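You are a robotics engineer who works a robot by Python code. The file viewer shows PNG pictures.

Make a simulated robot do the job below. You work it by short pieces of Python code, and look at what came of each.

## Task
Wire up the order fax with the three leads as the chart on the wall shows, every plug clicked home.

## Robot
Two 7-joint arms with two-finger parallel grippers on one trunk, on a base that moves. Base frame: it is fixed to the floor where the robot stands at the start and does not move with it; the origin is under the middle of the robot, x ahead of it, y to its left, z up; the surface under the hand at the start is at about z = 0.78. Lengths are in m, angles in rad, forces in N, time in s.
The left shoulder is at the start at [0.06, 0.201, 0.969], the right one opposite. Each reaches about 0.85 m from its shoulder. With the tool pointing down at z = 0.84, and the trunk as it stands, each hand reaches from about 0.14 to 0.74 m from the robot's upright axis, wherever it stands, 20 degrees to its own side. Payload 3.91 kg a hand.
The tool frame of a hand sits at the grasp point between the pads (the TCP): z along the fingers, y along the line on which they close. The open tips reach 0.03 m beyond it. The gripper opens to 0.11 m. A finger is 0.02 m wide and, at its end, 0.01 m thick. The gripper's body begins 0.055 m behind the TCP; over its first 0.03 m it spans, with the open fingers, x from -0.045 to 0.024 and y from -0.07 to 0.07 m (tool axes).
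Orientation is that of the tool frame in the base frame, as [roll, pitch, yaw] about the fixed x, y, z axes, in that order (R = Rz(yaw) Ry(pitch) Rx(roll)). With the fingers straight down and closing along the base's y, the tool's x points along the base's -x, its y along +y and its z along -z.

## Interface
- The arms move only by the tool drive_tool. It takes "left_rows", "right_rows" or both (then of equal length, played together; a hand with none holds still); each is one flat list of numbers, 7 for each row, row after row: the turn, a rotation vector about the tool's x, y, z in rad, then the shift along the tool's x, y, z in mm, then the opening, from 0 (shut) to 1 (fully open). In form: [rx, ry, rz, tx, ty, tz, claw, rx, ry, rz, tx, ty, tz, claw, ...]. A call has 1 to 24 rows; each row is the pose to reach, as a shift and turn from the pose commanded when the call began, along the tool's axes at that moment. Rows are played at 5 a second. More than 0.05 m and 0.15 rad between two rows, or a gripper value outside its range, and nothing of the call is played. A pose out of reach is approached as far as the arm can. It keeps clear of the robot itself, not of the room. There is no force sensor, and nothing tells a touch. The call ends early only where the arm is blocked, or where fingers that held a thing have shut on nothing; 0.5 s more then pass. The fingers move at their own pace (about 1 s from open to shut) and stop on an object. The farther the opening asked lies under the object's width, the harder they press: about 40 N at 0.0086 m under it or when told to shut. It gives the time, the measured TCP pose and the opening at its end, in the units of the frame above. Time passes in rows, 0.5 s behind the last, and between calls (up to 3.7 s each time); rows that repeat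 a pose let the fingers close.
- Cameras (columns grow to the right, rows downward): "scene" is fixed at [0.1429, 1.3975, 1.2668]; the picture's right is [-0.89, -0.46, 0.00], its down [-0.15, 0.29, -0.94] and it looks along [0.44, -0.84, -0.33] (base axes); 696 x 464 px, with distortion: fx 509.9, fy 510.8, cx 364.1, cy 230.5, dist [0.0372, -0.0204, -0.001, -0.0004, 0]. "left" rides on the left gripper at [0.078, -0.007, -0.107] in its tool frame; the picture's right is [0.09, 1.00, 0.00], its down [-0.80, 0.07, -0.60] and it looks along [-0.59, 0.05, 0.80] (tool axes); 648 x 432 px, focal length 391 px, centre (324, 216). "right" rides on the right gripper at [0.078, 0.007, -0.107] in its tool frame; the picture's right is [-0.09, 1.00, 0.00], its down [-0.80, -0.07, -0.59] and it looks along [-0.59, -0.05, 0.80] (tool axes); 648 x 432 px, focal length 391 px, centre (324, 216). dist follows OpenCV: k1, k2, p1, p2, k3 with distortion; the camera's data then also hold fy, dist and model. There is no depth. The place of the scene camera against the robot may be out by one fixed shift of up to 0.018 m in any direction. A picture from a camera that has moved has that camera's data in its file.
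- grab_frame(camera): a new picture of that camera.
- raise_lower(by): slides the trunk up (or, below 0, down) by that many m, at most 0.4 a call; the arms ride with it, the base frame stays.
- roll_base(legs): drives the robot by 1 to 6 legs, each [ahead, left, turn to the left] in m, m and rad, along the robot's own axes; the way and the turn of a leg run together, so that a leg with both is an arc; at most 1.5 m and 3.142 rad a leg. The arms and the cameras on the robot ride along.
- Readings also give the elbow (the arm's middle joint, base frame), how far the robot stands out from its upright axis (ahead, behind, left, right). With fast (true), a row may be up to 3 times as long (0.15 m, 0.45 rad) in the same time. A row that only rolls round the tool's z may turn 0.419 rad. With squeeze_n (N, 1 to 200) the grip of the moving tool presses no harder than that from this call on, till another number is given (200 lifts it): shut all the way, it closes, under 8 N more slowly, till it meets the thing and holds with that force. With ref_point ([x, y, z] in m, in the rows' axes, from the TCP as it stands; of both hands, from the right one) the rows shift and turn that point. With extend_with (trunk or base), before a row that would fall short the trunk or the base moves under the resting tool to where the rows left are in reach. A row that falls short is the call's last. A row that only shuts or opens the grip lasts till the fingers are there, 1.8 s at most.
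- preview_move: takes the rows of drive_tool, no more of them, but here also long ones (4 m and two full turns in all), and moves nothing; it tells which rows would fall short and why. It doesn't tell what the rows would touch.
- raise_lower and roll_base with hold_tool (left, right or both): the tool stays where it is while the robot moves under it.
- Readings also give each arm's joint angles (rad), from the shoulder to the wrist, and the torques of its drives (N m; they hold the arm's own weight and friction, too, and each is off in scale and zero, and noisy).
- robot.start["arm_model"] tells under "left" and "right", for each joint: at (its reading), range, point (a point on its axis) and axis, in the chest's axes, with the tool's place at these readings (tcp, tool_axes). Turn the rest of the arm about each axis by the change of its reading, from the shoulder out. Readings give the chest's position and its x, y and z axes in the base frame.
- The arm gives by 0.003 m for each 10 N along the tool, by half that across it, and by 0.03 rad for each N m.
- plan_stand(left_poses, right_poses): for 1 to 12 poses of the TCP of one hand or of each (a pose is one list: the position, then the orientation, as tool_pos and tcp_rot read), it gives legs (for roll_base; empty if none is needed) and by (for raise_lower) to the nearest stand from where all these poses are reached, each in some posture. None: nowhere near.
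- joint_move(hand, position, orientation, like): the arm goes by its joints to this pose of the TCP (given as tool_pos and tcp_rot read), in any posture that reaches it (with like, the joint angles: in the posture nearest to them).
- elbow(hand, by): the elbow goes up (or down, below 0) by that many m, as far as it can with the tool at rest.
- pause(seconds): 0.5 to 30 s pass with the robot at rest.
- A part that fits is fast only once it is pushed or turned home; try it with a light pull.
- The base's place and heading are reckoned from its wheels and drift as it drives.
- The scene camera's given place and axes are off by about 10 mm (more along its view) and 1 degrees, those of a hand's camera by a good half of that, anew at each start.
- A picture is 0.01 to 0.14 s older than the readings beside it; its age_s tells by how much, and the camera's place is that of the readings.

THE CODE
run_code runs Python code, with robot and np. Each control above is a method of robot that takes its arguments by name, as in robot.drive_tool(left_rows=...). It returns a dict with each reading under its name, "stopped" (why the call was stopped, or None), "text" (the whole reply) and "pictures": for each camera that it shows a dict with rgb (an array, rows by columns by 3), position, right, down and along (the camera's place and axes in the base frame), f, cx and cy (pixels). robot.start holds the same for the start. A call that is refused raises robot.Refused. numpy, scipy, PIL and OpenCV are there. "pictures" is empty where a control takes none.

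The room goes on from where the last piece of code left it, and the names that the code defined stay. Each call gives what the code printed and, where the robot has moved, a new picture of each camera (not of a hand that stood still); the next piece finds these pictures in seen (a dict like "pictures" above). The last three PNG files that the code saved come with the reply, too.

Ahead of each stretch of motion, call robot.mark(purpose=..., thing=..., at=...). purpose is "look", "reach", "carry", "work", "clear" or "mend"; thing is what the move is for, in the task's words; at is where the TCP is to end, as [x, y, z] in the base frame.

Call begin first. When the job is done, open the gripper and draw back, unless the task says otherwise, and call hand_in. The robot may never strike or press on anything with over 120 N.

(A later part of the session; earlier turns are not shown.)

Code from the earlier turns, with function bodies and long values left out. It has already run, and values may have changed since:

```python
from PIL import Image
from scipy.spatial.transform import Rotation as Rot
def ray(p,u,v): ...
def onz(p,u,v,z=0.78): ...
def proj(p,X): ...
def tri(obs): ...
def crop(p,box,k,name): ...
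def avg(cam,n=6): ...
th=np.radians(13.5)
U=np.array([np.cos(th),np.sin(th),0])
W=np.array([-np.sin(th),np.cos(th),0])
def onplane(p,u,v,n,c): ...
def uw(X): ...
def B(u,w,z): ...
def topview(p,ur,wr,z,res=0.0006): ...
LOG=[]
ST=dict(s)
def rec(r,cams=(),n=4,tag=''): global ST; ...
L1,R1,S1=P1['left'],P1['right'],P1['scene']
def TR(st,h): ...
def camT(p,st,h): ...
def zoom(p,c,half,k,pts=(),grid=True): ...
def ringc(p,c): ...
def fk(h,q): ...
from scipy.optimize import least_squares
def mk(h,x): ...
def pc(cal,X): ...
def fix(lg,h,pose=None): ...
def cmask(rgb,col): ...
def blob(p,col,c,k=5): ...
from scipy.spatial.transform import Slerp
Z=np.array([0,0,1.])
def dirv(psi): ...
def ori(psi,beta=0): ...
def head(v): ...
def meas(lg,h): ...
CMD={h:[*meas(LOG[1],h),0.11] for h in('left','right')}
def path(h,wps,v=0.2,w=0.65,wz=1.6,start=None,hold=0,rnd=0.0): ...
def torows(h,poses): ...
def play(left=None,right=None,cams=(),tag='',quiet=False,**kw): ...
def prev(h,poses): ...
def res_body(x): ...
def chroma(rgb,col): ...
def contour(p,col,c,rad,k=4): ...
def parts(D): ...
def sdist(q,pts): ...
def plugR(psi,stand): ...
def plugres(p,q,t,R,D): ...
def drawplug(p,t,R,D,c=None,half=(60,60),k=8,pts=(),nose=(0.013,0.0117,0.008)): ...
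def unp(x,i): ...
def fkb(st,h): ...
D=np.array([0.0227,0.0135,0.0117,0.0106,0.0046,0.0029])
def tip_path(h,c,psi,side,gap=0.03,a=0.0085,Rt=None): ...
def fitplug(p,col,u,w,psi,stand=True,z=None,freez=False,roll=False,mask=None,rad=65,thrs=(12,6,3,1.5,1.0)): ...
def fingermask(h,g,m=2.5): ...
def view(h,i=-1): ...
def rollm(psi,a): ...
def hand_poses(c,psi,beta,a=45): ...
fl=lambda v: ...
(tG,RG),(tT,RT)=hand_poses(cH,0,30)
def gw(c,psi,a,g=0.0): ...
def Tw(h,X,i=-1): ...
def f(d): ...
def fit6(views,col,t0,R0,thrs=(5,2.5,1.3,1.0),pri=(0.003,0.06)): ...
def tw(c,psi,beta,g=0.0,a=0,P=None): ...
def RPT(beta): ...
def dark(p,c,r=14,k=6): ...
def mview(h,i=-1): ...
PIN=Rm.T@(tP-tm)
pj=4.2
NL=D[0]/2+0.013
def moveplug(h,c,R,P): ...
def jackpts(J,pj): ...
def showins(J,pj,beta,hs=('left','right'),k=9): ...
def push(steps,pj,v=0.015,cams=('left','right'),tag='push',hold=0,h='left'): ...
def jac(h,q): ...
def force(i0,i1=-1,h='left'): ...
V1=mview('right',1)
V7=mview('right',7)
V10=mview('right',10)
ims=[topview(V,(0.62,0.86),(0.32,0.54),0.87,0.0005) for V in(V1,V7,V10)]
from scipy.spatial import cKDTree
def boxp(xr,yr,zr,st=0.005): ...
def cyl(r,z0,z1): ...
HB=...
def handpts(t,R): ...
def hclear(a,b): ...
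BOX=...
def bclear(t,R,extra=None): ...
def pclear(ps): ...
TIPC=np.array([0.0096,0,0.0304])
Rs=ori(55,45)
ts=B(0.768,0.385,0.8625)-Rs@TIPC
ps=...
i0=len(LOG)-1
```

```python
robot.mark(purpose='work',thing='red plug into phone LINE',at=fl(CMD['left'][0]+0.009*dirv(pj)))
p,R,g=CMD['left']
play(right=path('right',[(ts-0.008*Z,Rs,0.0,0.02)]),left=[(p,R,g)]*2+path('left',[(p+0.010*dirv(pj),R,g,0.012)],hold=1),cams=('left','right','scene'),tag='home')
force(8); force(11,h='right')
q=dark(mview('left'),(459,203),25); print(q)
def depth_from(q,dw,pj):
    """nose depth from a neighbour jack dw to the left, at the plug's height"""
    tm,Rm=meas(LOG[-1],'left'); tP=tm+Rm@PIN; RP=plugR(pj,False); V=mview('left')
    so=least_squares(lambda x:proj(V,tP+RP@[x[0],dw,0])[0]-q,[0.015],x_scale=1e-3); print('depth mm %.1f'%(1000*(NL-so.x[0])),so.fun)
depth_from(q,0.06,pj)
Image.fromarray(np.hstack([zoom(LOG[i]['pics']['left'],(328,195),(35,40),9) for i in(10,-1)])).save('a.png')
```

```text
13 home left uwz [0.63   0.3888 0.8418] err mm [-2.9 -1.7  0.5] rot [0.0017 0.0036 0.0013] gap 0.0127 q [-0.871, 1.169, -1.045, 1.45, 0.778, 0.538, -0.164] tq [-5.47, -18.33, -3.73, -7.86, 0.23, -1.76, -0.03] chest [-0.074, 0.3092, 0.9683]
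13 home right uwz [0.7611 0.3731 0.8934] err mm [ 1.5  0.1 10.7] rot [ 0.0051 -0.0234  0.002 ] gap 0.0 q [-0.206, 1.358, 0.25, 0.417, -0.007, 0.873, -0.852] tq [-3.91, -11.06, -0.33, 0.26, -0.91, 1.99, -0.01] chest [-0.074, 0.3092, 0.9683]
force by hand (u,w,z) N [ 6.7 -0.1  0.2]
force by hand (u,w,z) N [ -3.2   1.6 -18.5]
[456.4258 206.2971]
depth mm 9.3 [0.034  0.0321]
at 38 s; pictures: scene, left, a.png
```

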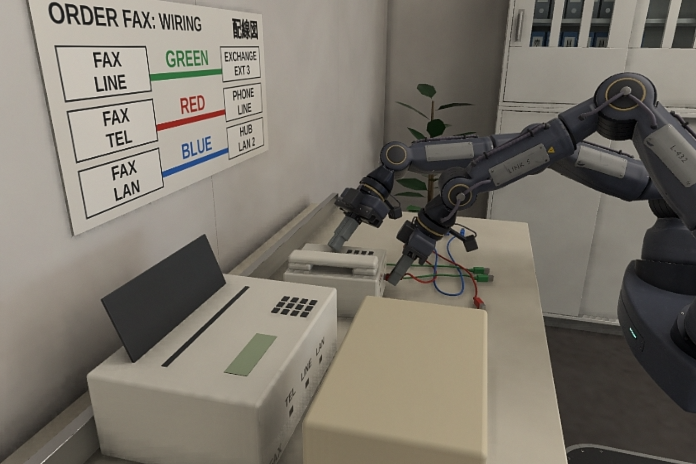

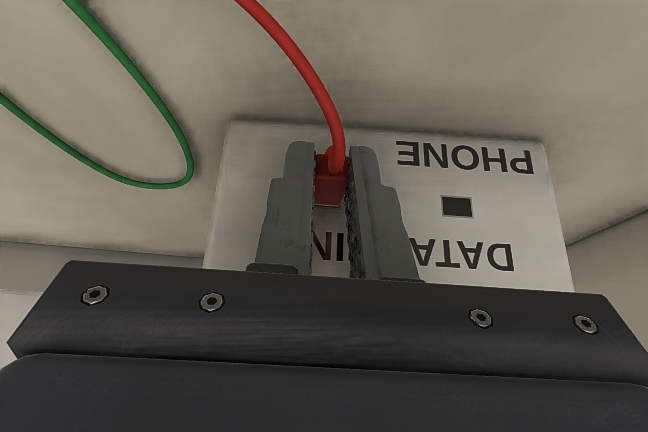

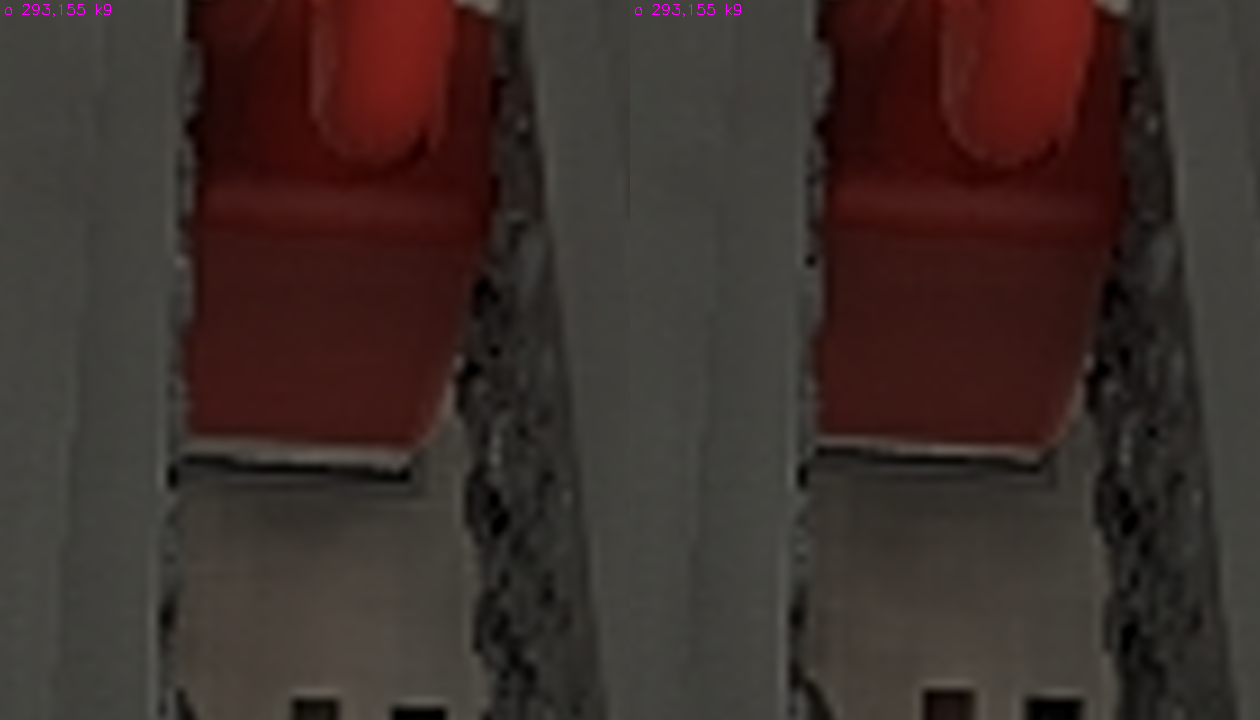

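```python
Image.fromarray(np.vstack([zoom(LOG[i]['pics']['right'],(400,130),(240,80),3) for i in(11,12,13)])).save('a.png')
Image.fromarray(np.vstack([zoom(LOG[i]['pics']['scene'],(350,268),(80,36),8) for i in(7,13)])).save('b.png')
for i in(11,12,13):
    V=mview('right',i); print(i,[uw(onz(V,*dark(V,c,34),0.866)) for c in[(570,78)]])
def depth_i(i,q0,dw,pj):
    tm,Rm=meas(LOG[i],'left'); tP=tm+Rm@PIN; RP=plugR(pj,False); V=mview('left',i); q=dark(V,q0,25)
    so=least_squares(lambda x:proj(V,tP+RP@[x[0],dw,0])[0]-q,[0.015],x_scale=1e-3); print(i,q,'depth mm %.1f'%(1000*(NL-so.x[0])),so.fun)
for i in(9,10,11,12,13): depth_i(i,(455,208),0.06,pj)
```

```text
11 [array([0.6867, 0.3749, 0.866 ])]
12 [array([0.6877, 0.3779, 0.866 ])]
13 [array([0.6919, 0.385 , 0.866 ])]
9 [452.2035 210.8425] depth mm 4.1 [-0.0352 -0.0333]
10 [455.374  207.4638] depth mm 8.0 [-0.039  -0.0372]
11 [455.4159 207.5544] depth mm 8.0 [0.0125 0.0119]
12 [455.4187 207.5544] depth mm 7.9 [-0.0739 -0.0707]
13 [456.4302 206.2959] depth mm 9.3 [0.0323 0.0305]
at 38 s; pictures: a.png, b.png
```

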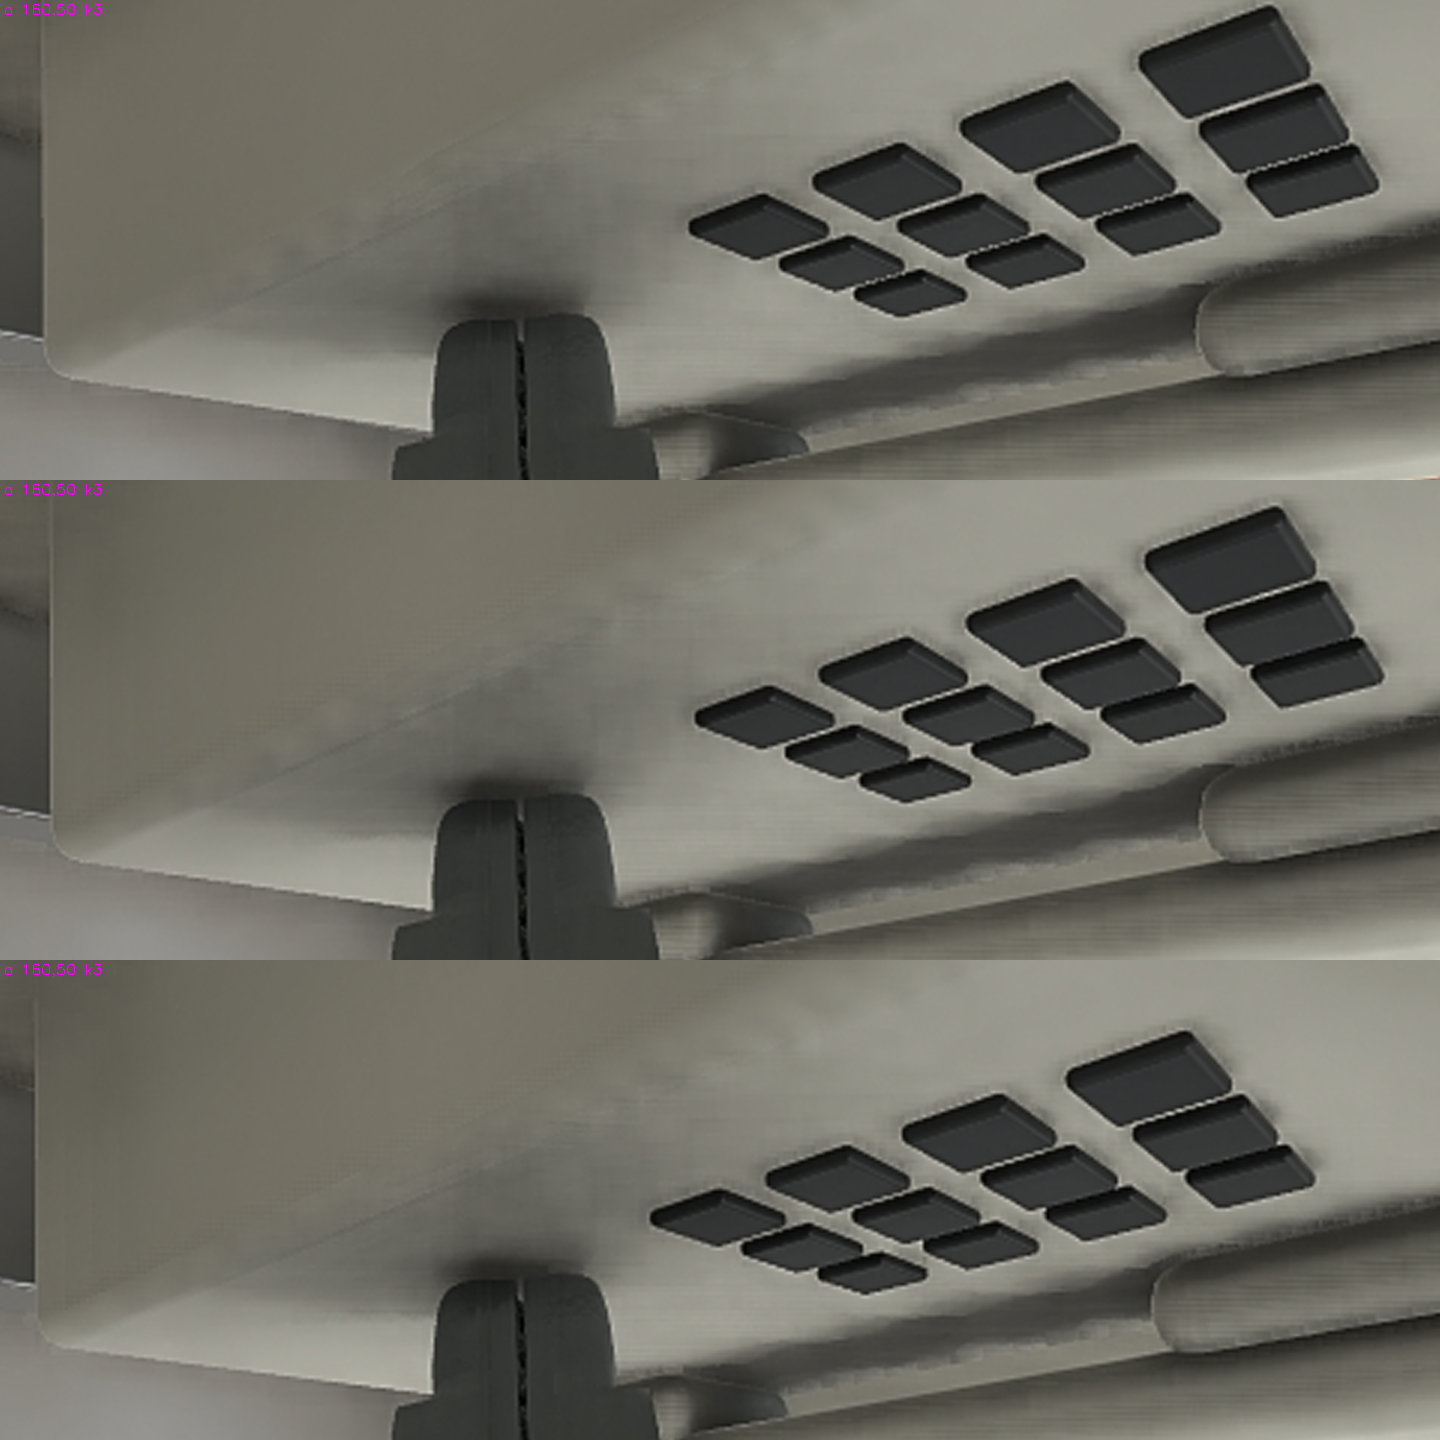

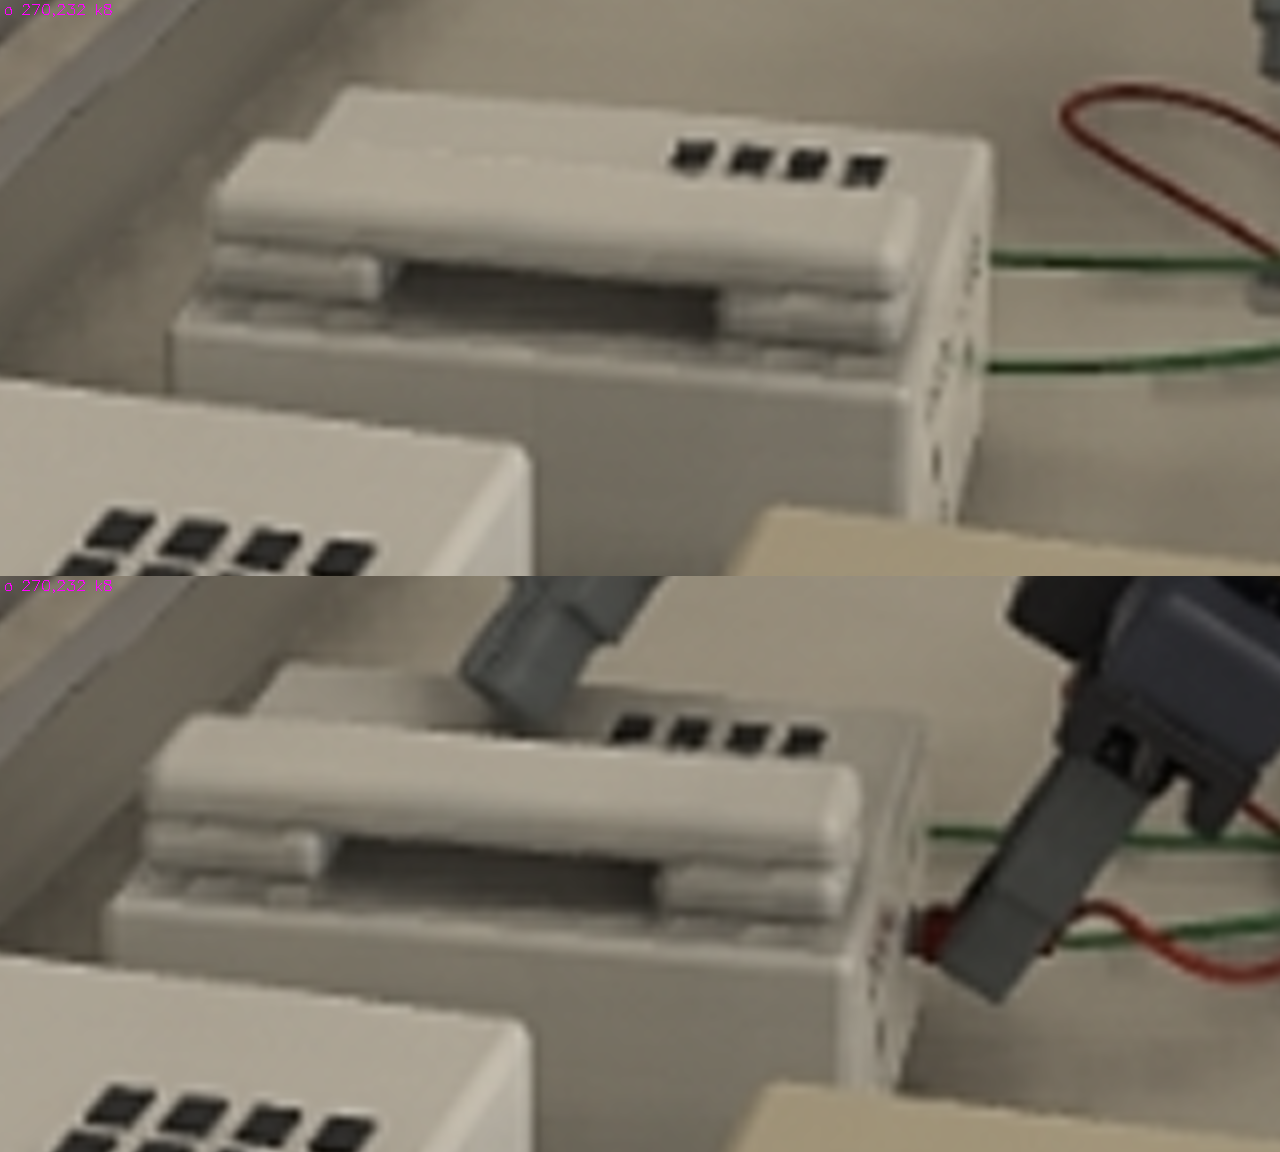

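```python
robot.mark(purpose='work',thing='red plug in phone LINE (light pull)',at=fl(CMD['left'][0]-0.007*dirv(pj)))
push([(-7,0,0)],pj,v=0.012,tag='pull'); force(8); depth_i(-1,(455,208),0.06,pj)
V=mview('right'); print(uw(onz(V,*dark(V,(548,82),34),0.866)),dark(V,(548,82),34),dark(mview('right',13),(548,82),34))
```

```text
14 pull left uwz [0.6279 0.3887 0.8407] err mm [ 2.  -1.3 -0.6] rot [ 0.0039 -0.0095 -0.    ] gap 0.0127 q [-0.88, 1.157, -1.037, 1.478, 0.784, 0.504, -0.176] tq [-7.24, -17.5, -2.58, -3.22, -0.13, 0.15, -0.01] chest [-0.0728, 0.3103, 0.9677]
force by hand (u,w,z) N [-5.1  0.9  1.6]
-1 [455.0572 208.0374] depth mm 7.5 [-0.1832 -0.1781]
[0.6945 0.3761 0.866 ] [545.8433  88.8293] [543.2597  89.6185]
at 39 s; pictures: scene
```

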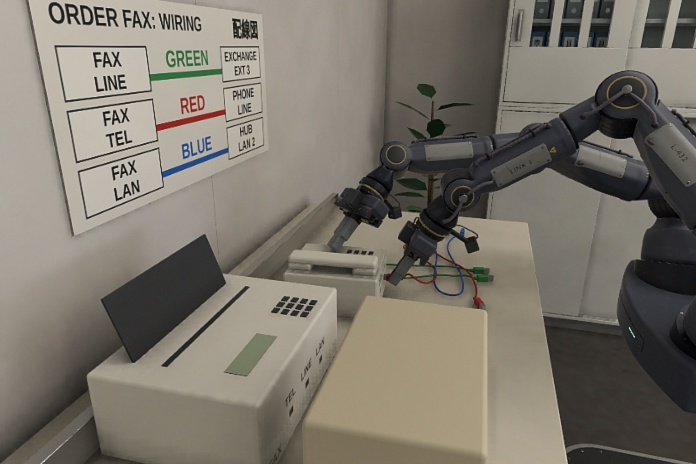

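```python
ids=(8,10,13,14)
Image.fromarray(np.hstack([(255*(zoom(LOG[i]['pics']['left'],(330,185),(20,42),9)/255.)**0.7).astype(np.uint8) for i in ids])).save('a.png')
for i in ids:
    im=LOG[i]['pics']['left']['rgb']; ch=chroma(im,'red')[195:212,320:335].mean(1); lum=im[198:216,320:335].astype(float).mean((1,2))
    e=195+np.interp(-ch[:3].mean()/2,-ch[5:],np.arange(5,17)); print(i,round(e,2),np.round(lum[4:15]))
Image.fromarray(np.vstack([zoom(LOG[i]['pics']['scene'],(385,272),(40,16),12) for i in(10,13,14)])).save('b.png')
```

```text
8 204.44 [39. 38. 49. 76. 72. 72. 73. 73. 74. 79. 67.]
10 204.35 [35. 33. 44. 73. 76. 15. 39. 39. 47. 47. 48.]
13 204.33 [32. 33. 45. 75. 16. 42. 37. 46. 45. 45. 46.]
14 204.47 [35. 34. 44. 72. 76. 43. 16. 46. 42. 51. 50.]
Traceback (most recent call last):
  File "code31", line 7, in <module>
    Image.fromarray(np.vstack([zoom(LOG[i]['pics']['scene'],(385,272),(40,16),12) for i in(10,13,14)])).save('b.png')
                                    ~~~~~~~~~~~~~~^^^^^^^^^
KeyError: 'scene'
at 39 s; pictures: a.png
```

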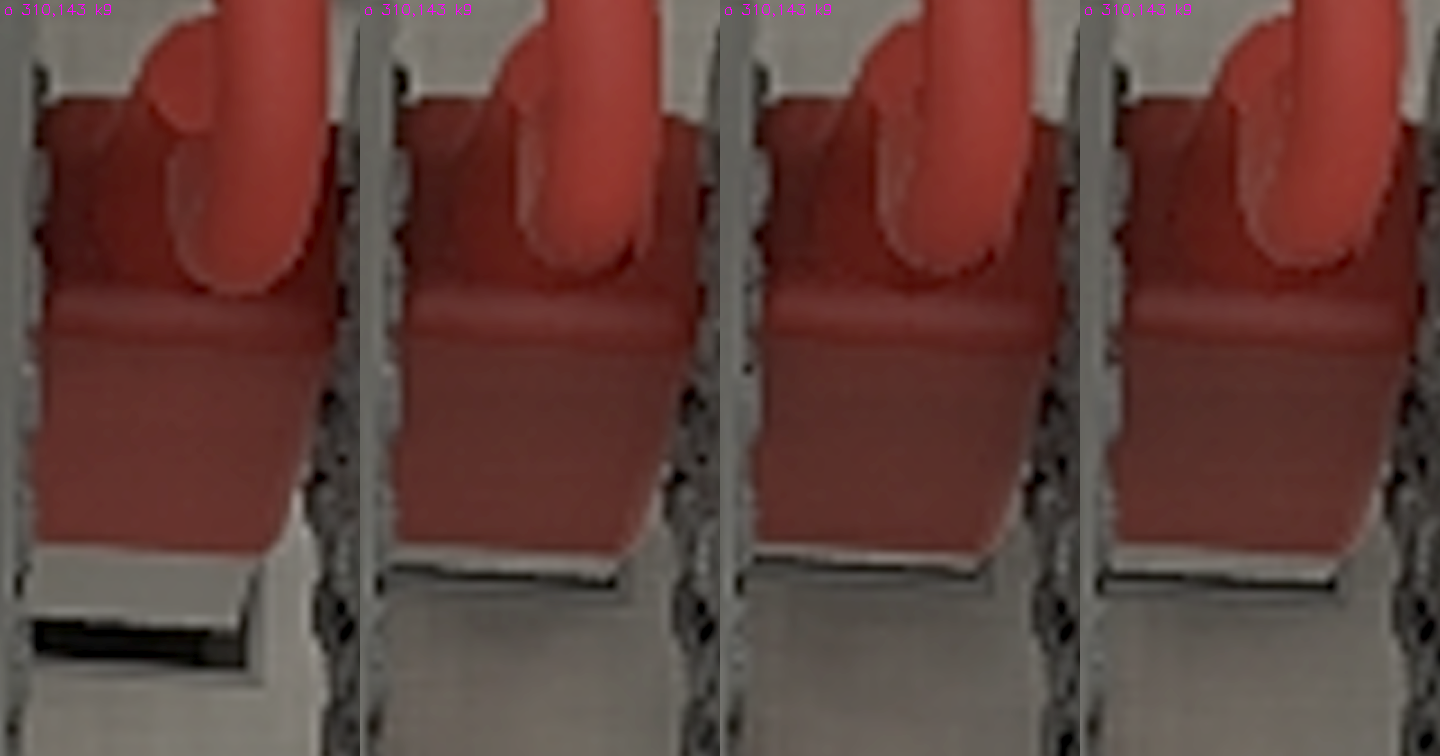

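```python
S13=LOG[13]['pics']['scene']
print('scene phone',uw(onz(S13,283,273,0.862)),uw(onz(S13,376.5,279.5,0.862)),'before',uw(onz(S1,291,272,0.862)),uw(onz(S1,384,280,0.862)))
V=mview('right',13); n=dirv(94.2); c0=B(0.652,0.3405,0)@n
print('back right edge',uw(onplane(V,172,100,n,c0)),uw(onplane(V,173,170,n,c0)))
for uv in[(617,295),(622,335),(640,368),(680,385)]:
    print(uv,[uw(onplane(S1,*uv,W,w_)) for w_ in(0.32,0.45,0.55)])
print([uw(onz(S1,*uv,z)) for uv in[(566,450),(590,445)] for z in(0.2,0.3)])
print('rail',[uw(onz(S1,*uv)) for uv in[(338,207),(262,278),(45,463)]], uw(onplane(S1,338,193,U,0.945)))
print('floor seen',[uw(onz(L1,*uv,0.0)) for uv in[(20,5),(150,13),(300,25)]])
print(ST['stands out'],ST['robot x, y, heading'],ST['left_elbow'])
```

```text
scene phone [0.8384 0.4881 0.862 ] [0.6566 0.473  0.862 ] before [0.8252 0.4799 0.862 ] [0.6425 0.4717 0.862 ]
back right edge [0.8349 0.3539 0.8305] [0.8343 0.3539 0.863 ]
(617, 295) [array([0.206 , 0.32  , 0.8116]), array([0.2395, 0.45  , 0.8704]), array([0.2652, 0.55  , 0.9157])]
(622, 335) [array([0.184 , 0.32  , 0.7252]), array([0.2203, 0.45  , 0.7952]), array([0.2483, 0.55  , 0.8491])]
(640, 368) [array([0.1402, 0.32  , 0.6554]), array([0.1822, 0.45  , 0.7344]), array([0.2145, 0.55  , 0.7952])]
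(680, 385) [array([0.0632, 0.32  , 0.6288]), array([0.1152, 0.45  , 0.7113]), array([0.1552, 0.55  , 0.7748])]
[array([0.1976, 0.0558, 0.2   ]), array([0.2227, 0.1748, 0.3   ]), array([0.1291, 0.0179, 0.2   ]), array([0.1606, 0.1405, 0.3   ])]
rail [array([ 0.9452, -0.2213,  0.78  ]), array([0.9495, 0.3558, 0.78  ]), array([0.9756, 0.9269, 0.78  ])] [ 0.945  -0.2235  0.8272]
floor seen [array([ 0.4822, -0.1062,  0.    ]), array([0.4767, 0.2477, 0.    ]), array([0.4773, 0.6652, 0.    ])]
[0.793, 0.287, 0.298, 0.287] [-0.0735, 0.3043, 0.22] [0.174, 0.3884, 1.1757]
at 39 s; pictures: none, as the robot has not moved
```

```python
CP=np.array([0.0105,0.0105,0.013]); tb=B(0.838,0.395,0.863)-Rs@CP
robot.mark(purpose='mend',thing='phone (brace it from behind)',at=fl(tb))
p,R,g=CMD['left']
play(right=path('right',[(ts+0.018*Z,Rs,0.0,0.06)]),left=path('left',[(p+0.002*dirv(pj),R,g,0.01)]),tag='lift')
def basemove(legs,hold=None,cams=('left','right','scene'),tag='base'):
    b0=np.array(ST['robot x, y, heading']); off={h:CMD[h][0]-meas(LOG[-1],h)[0] for h in CMD}
    r=robot.roll_base(legs=legs,**({'hold_tool':hold} if hold else {})); rec(r,cams,tag=tag)
    b1=np.array(r['robot x, y, heading']); Rz=Rot.from_rotvec([0,0,b1[2]-b0[2]]).as_matrix()
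    for h in CMD:
        t,R=meas(LOG[-1],h)
        if hold not in(h,'both'):
            CMD[h][0]=Rz@(CMD[h][0]-[*b0[:2],0])+[*b1[:2],0]; CMD[h][1]=Rz@CMD[h][1]
        print(h,uw(t),'err',np.round(1000*uw(t-CMD[h][0]),1),Rot.from_matrix(CMD[h][1].T@R).as_rotvec(),r[h+'_finger_gap'],r[h+'_joint angles'])
        CMD[h][0]=t
        if Rot.from_matrix(CMD[h][1].T@R).magnitude()>0.008: CMD[h][1]=R
    LOG[-1]['cmd']={h:list(CMD[h]) for h in CMD}; print(len(LOG)-1,r['stopped'],uw([*b1[:2],0]),np.degrees(b1[2]-th)); return r
basemove([[0.09,0,0]],hold='left')
depth_i(-1,(455,208),0.06,pj)
V=mview('right'); Image.fromarray(zoom(V,(400,130),(240,110),3,proj(V,[B(0.838,0.354,0.863),B(0.835,0.395,0.863)]))).save('a.png')
```

```text
15 lift left uwz [0.6274 0.3887 0.8406] err mm [-0.5 -1.5 -0.7] rot [ 0.0028 -0.0004  0.002 ] gap 0.0127 q [-0.881, 1.154, -1.038, 1.478, 0.78, 0.515, -0.175] tq [-6.21, -18.02, -3.34, -4.89, -0.07, -0.56, 0.0] chest [-0.0715, 0.3103, 0.9688]
15 lift right uwz [0.7604 0.3738 0.9081] err mm [ 0.8  0.9 -0.7] rot [ 0.0002 -0.0016  0.0028] gap 0.0 q [-0.229, 1.351, 0.234, 0.37, -0.017, 0.941, -0.822] tq [-8.03, -26.89, 1.91, -7.54, 0.46, -0.79, -0.03] chest [-0.0715, 0.3103, 0.9688]
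left [0.6241 0.3893 0.8409] err [-3.8 -0.9 -0.4] [ 0.0021 -0.0021  0.0011] 0.0127 [-1.058, 1.002, -1.014, 1.833, 0.778, 0.332, -0.216]
right [0.8466 0.3709 0.9082] err [ 1.1 -9.4 -0.6] [-0.0008 -0.001   0.003 ] 0.0 [-0.229, 1.351, 0.236, 0.37, -0.016, 0.941, -0.824]
16 None [0.0853 0.3213 0.    ] -0.9522242866349713
-1 [453.5811 209.6983] depth mm 5.6 [-0.2421 -0.231 ]
at 43 s; pictures: scene, right, left, a.png
```

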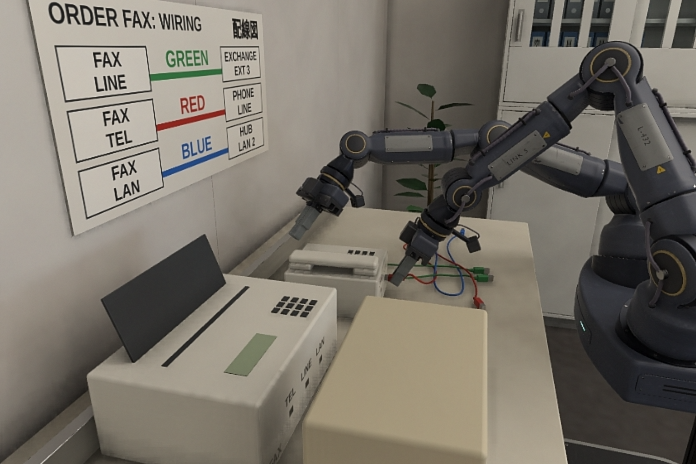

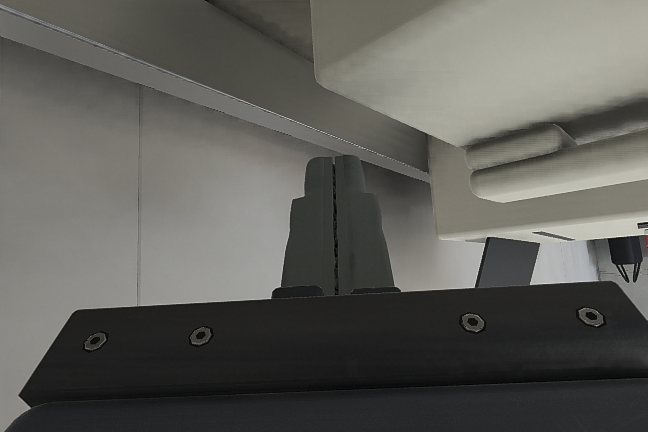

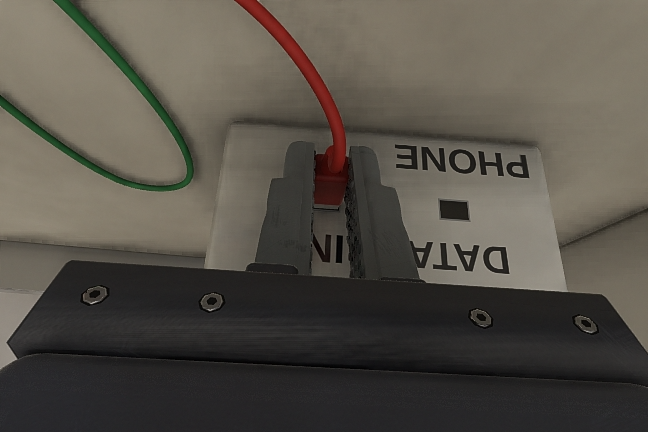

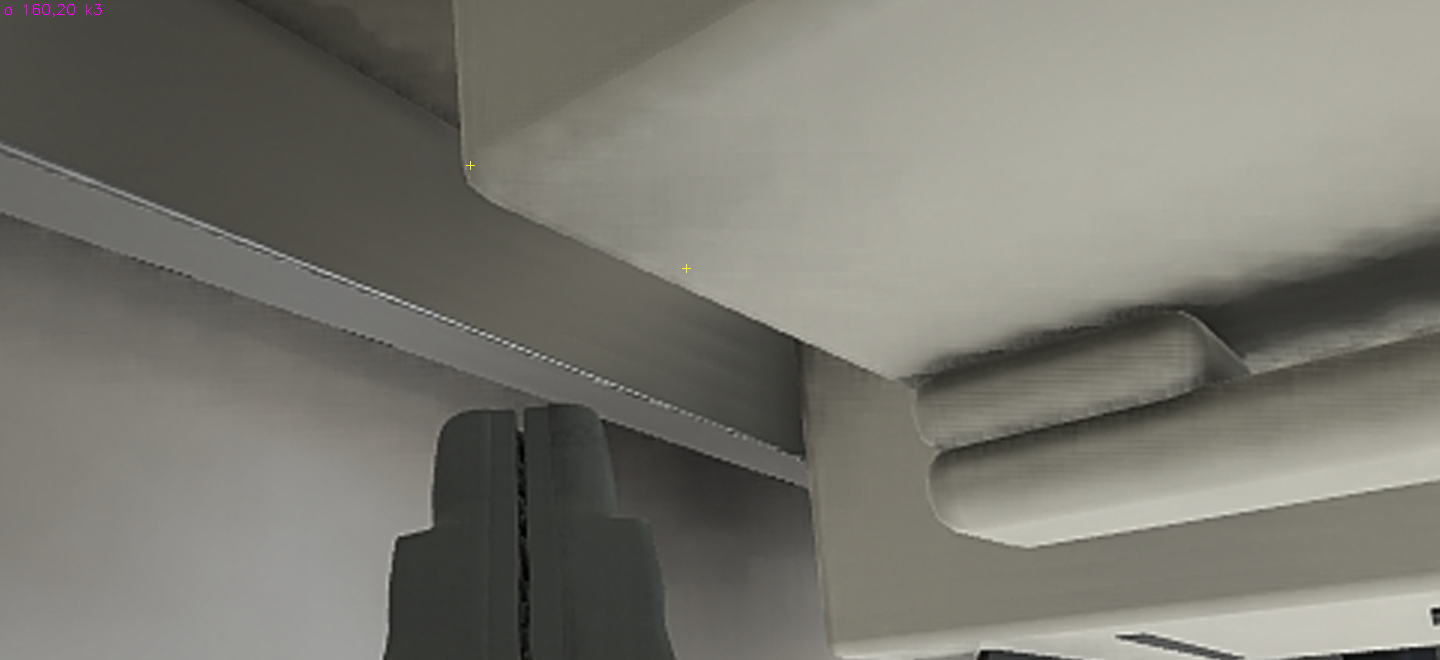

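```python
tb=B(0.836,0.395,0.865)-Rs@np.array([0.0105,0.0105,0.011])
play(right=path('right',[(tb+0.008*U,Rs,0.0,0.06),(tb-0.006*U,Rs,0.0,0.02)]),cams=('left','right','scene'),tag='brace')
force(16,h='right'); force(16); depth_i(-1,(455,208),0.06,pj)
robot.mark(purpose='work',thing='red plug into phone LINE',at=fl(CMD['left'][0]+0.01*dirv(pj)))
p,R,g=CMD['left']
play(left=path('left',[(p+0.008*dirv(pj),R,g,0.012)]),right=path('right',[(tb-0.013*U,Rs,0.0,0.011)]),cams=('left','right','scene'),tag='home2')
force(16,h='right'); force(16); depth_i(-1,(457,206),0.06,pj)
```

```text
17 brace right uwz [0.8403 0.3869 0.8805] err mm [ 1.9 -1.8  0.3] rot [ 0.0117 -0.0069  0.0031] gap 0.0 q [-0.23, 1.356, 0.23, 0.464, -0.019, 0.829, -0.819] tq [-10.83, -25.42, 2.74, -4.22, 0.86, 1.85, 0.06] chest [0.0122, 0.3274, 0.9675]
force by hand (u,w,z) N [-13.1  -0.9   0.7]
force by hand (u,w,z) N [ 8.1  0.4 -2.7]
-1 [455.3389 208.6891] depth mm 7.4 [-0.6382 -0.6032]
18 home2 left uwz [0.6243 0.3893 0.8416] err mm [-7.8 -0.6  0.7] rot [0.0056 0.0104 0.004 ] gap 0.0127 q [-1.052, 1.004, -1.016, 1.82, 0.771, 0.354, -0.216] tq [-1.01, -12.73, -4.07, -10.87, 0.32, -2.89, 0.03] chest [0.0118, 0.3274, 0.9676]
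18 home2 right uwz [0.8372 0.3864 0.8827] err mm [ 5.8 -2.3  2.5] rot [ 0.0223 -0.0149  0.0027] gap 0.0 q [-0.225, 1.325, 0.23, 0.534, -0.021, 0.778, -0.815] tq [-12.64, -22.16, 3.54, -0.01, 1.02, 4.84, 0.09] chest [0.0118, 0.3274, 0.9676]
force by hand (u,w,z) N [-28.   -3.4  -0.1]
force by hand (u,w,z) N [20.3  1.1 -9.3]
-1 [460.0545 203.7244] depth mm 12.6 [-0.3237 -0.2975]
at 46 s; pictures: scene, right
```

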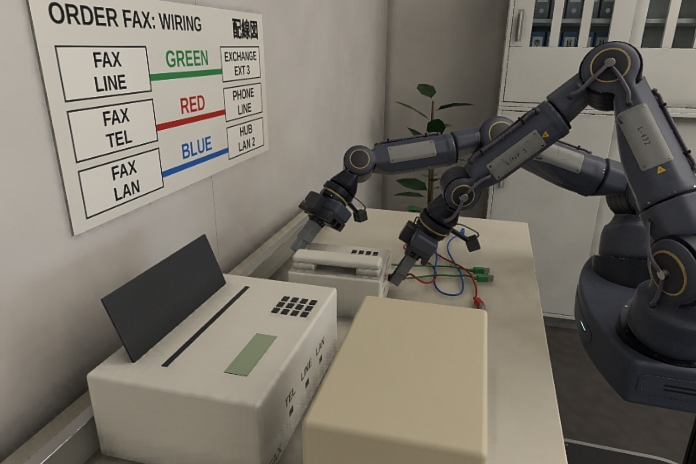

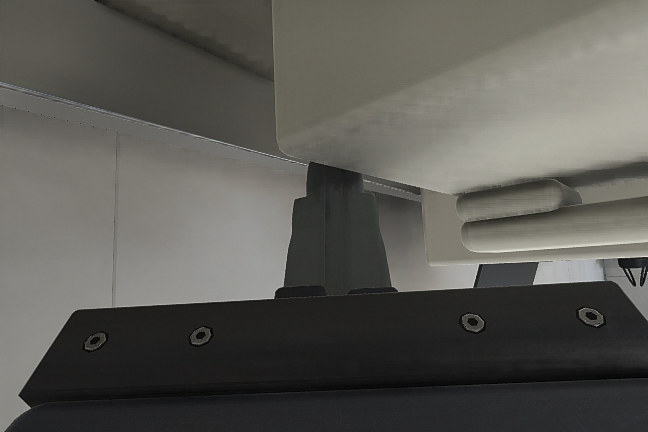

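```python
p,R,g=CMD['left']
robot.mark(purpose='work',thing='red plug in phone LINE (light pull)',at=fl(p-0.018*dirv(pj)))
play(left=path('left',[(p-0.018*dirv(pj),R,g,0.014)]),right=path('right',[(tb+0.008*U+0.003*Z,Rs,0.0,0.04),(tb+0.006*U+0.035*Z,Rs,0.0,0.06)]),cams=('left','right','scene'),tag='pull2')
force(16); depth_i(-1,(459,204),0.06,pj)
Image.fromarray(np.hstack([(255*(zoom(LOG[i]['pics']['left'],(330,185),(20,42),9)/255.)**0.7).astype(np.uint8) for i in (16,17,18,19)])).save('a.png')
Image.fromarray(np.vstack([zoom(LOG[i]['pics']['scene'],(350,268),(80,26),8) for i in(7,18,19)])).save('b.png')
```

```text
19 pull2 left uwz [0.6163 0.3884 0.8407] err mm [ 2.1 -0.2 -0.2] rot [ 0.0037 -0.0077  0.0015] gap 0.0127 q [-1.073, 0.984, -1.005, 1.866, 0.777, 0.305, -0.218] tq [-5.28, -12.76, -1.52, -3.22, 0.07, 0.12, -0.04] chest [0.012, 0.3276, 0.9676]
19 pull2 right uwz [0.8504 0.3889 0.9146] err mm [-0.   0.2 -0.6] rot [-0.0008  0.0003  0.004 ] gap 0.0 q [-0.279, 1.449, 0.225, 0.161, -0.023, 1.045, -0.796] tq [-8.21, -26.45, 1.47, -8.58, 0.47, -0.69, -0.02] chest [0.012, 0.3276, 0.9676]
force by hand (u,w,z) N [-0.7  1.4 -2.9]
-1 [459.4337 204.8248] depth mm 11.7 [-0.8444 -0.8144]
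at 49 s; pictures: scene, right, left, a.png, b.png
```

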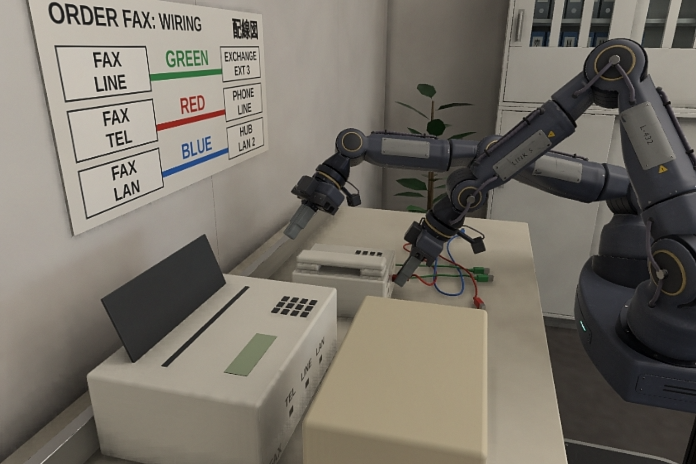

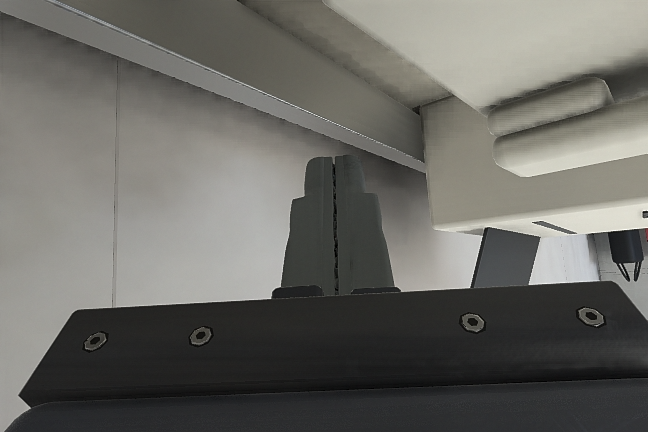

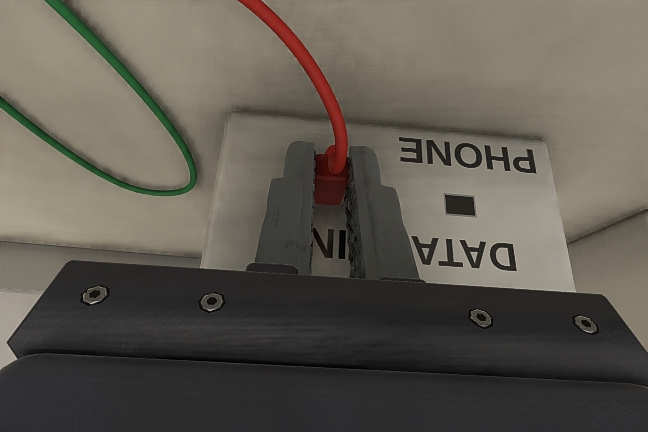

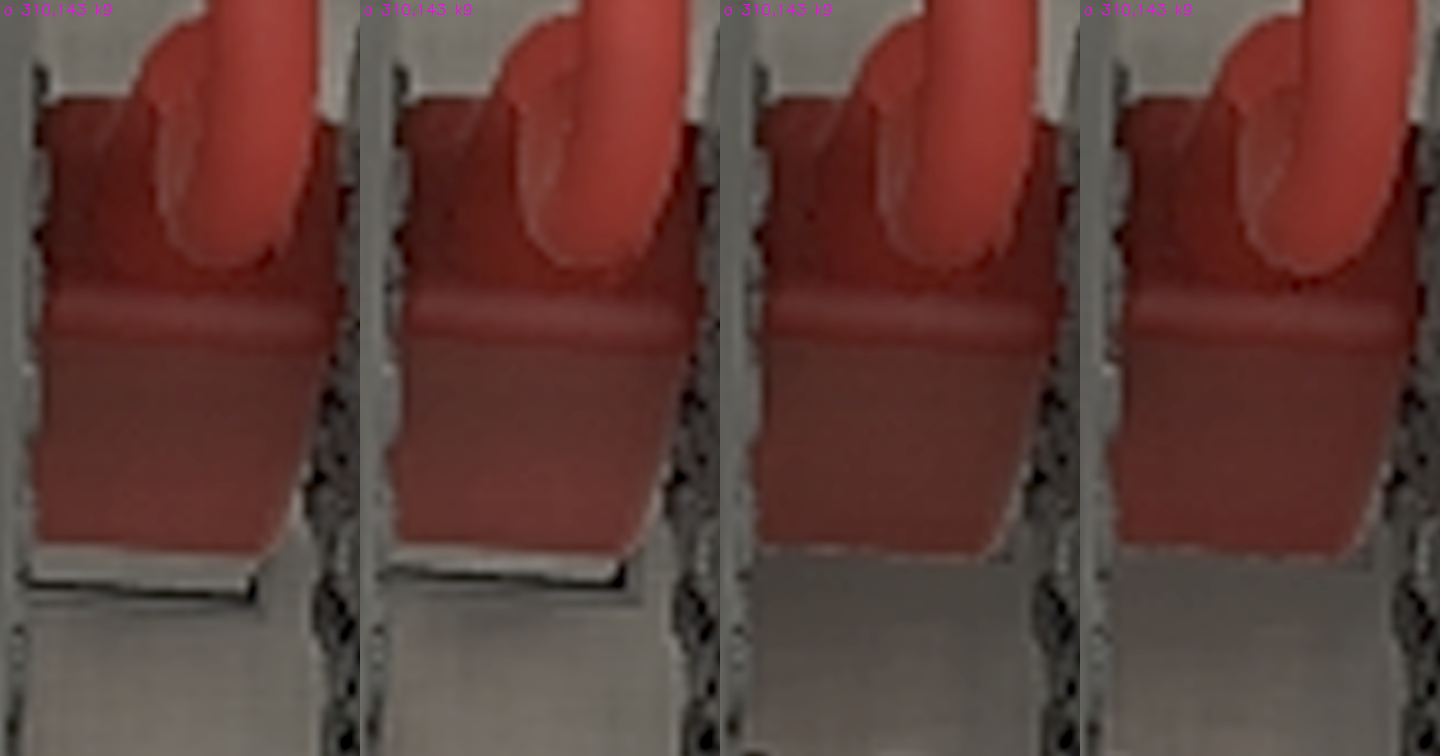

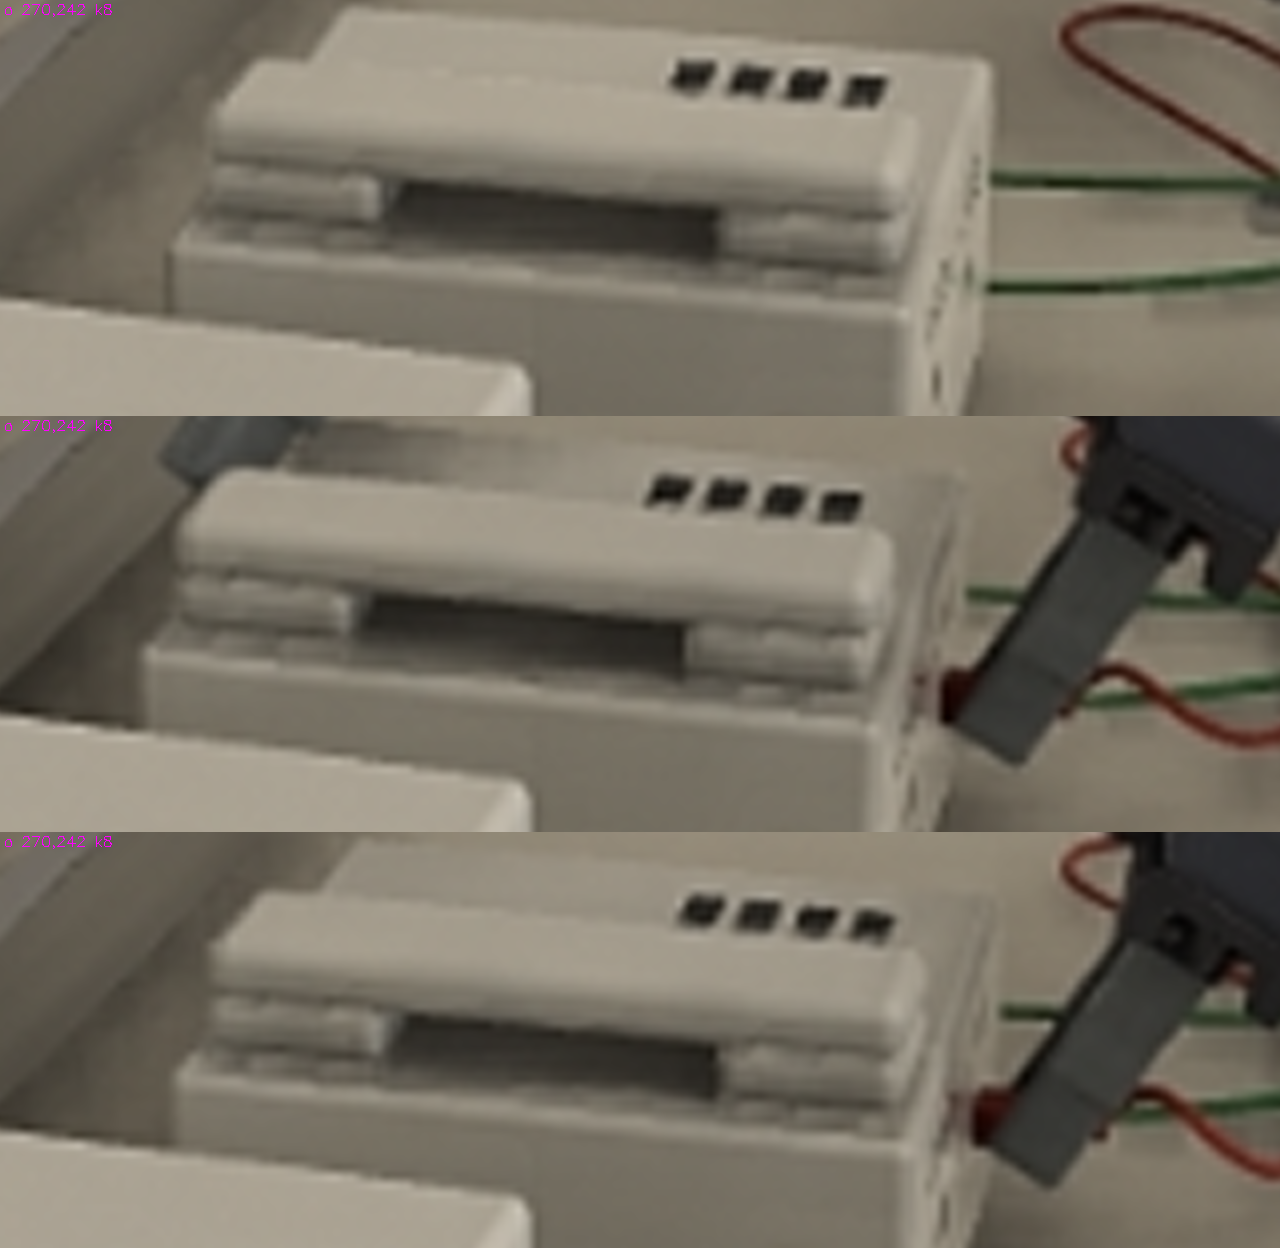

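```python
V1=mview('right',1)
cB1,_,pB1=fitplug(V1,'blue',0.528,-0.012,-90,rad=30)
cB2,_,pB2=fitplug(V1,'blue',0.568,-0.012,-90,rad=30)
cG1,_,pG1=fitplug(V1,'green',0.48,0.225,195,rad=30)
cG2,_,pG2=fitplug(V1,'green',0.472,0.262,195,rad=30)
p,R,g=CMD['left']; p=p+0.002*dirv(pj)
WAIT=(B(0.47,0.60,1.02),rollm(0,-35)@ori(0,15),0.034)
pl=[(p,R,0.0),(p,R,0.03)]+path('left',[(p-0.06*R[:,2],R,0.03,0.1),WAIT],start=(p,R,0.03))
Rb=ori(pB1); tB=cB1.copy(); tB[2]=0.855
pr=path('right',[(B(0.77,0.26,0.97),ori(35,32),0.01),(B(0.60,0.06,0.95),ori(-45,0),0.026),(tB,Rb,0.026)],w=0.72)
pr=[tuple(CMD['right'])]*2+pr
n=max(len(pl),len(pr)); print(len(pl),len(pr),pclear(pl),pclear(pr),min(hclear(pl[min(i,len(pl)-1)],pr[min(i,len(pr)-1)]) for i in range(n)))
robot.mark(purpose='clear',thing='red plug in phone LINE',at=fl(WAIT[0]))
play(left=pl[:2],tag='open',quiet=True)
robot.mark(purpose='reach',thing='blue lead plug',at=fl(tB))
play(left=pl[2:],right=pr[2:],cams=('left','right','scene'),tag='overB1')
Image.fromarray(topview(mview('left'),(0.33,0.82),(-0.15,0.60),0.784)).save('a.png')
t,R,ps=fitplug(mview('right'),'blue',*uw(cB1)[:2],pB1,thrs=(25,12,6,3,1.5,1)); Image.fromarray(drawplug(mview('right'),t,R,D,k=6)).save('b.png')
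```

```text
blue uwz [ 0.5275 -0.016   0.7869] psi -104.2 roll 0.0 rms 0.51 n 54
blue uwz [ 0.5666 -0.0159  0.7869] psi -97.7 roll 0.0 rms 0.48 n 59
green uwz [0.4734 0.2237 0.7869] psi 192.1 roll 0.0 rms 0.35 n 97
green uwz [0.4657 0.2627 0.7869] psi 192.8 roll 0.0 rms 0.38 n 104
14 26 {'phone': 0.016, 'handset': 0.032, 'hub': 0.101, 'exch': 0.118, 'fax': 0.169, 'tray': 0.286, 'desk': 0.054} {'phone': 0.044, 'handset': 0.043, 'hub': 0.276, 'exch': 0.445, 'fax': 0.191, 'tray': 0.219, 'desk': 0.075} 0.12237957068199845
21 overB1 left uwz [0.4693 0.6009 1.0206] err mm [-0.7  0.9  0.6] rot [ 0.0055 -0.0028  0.0018] gap 0.0329 q [-1.513, 0.138, -2.046, 1.841, 0.504, 1.283, -0.609] tq [-2.57, 5.9, 0.5, -6.52, 0.76, 0.11, 0.0] chest [0.0103, 0.3273, 0.9672]
21 overB1 right uwz [ 0.5275 -0.0163  0.8547] err mm [ 0.  -0.3 -0.3] rot [ 0.0059  0.0009 -0.0021] gap 0.0258 q [-0.356, 0.541, -0.775, 1.751, 0.051, 0.876, 1.447] tq [-4.38, -11.93, 0.24, -6.62, 0.05, 0.21, 0.02] chest [0.0103, 0.3273, 0.9672]
blue uwz [ 0.5268 -0.0204  0.7869] psi -89.7 roll 0.0 rms 0.25 n 209
at 56 s; pictures: scene, right, left, a.png, b.png
```

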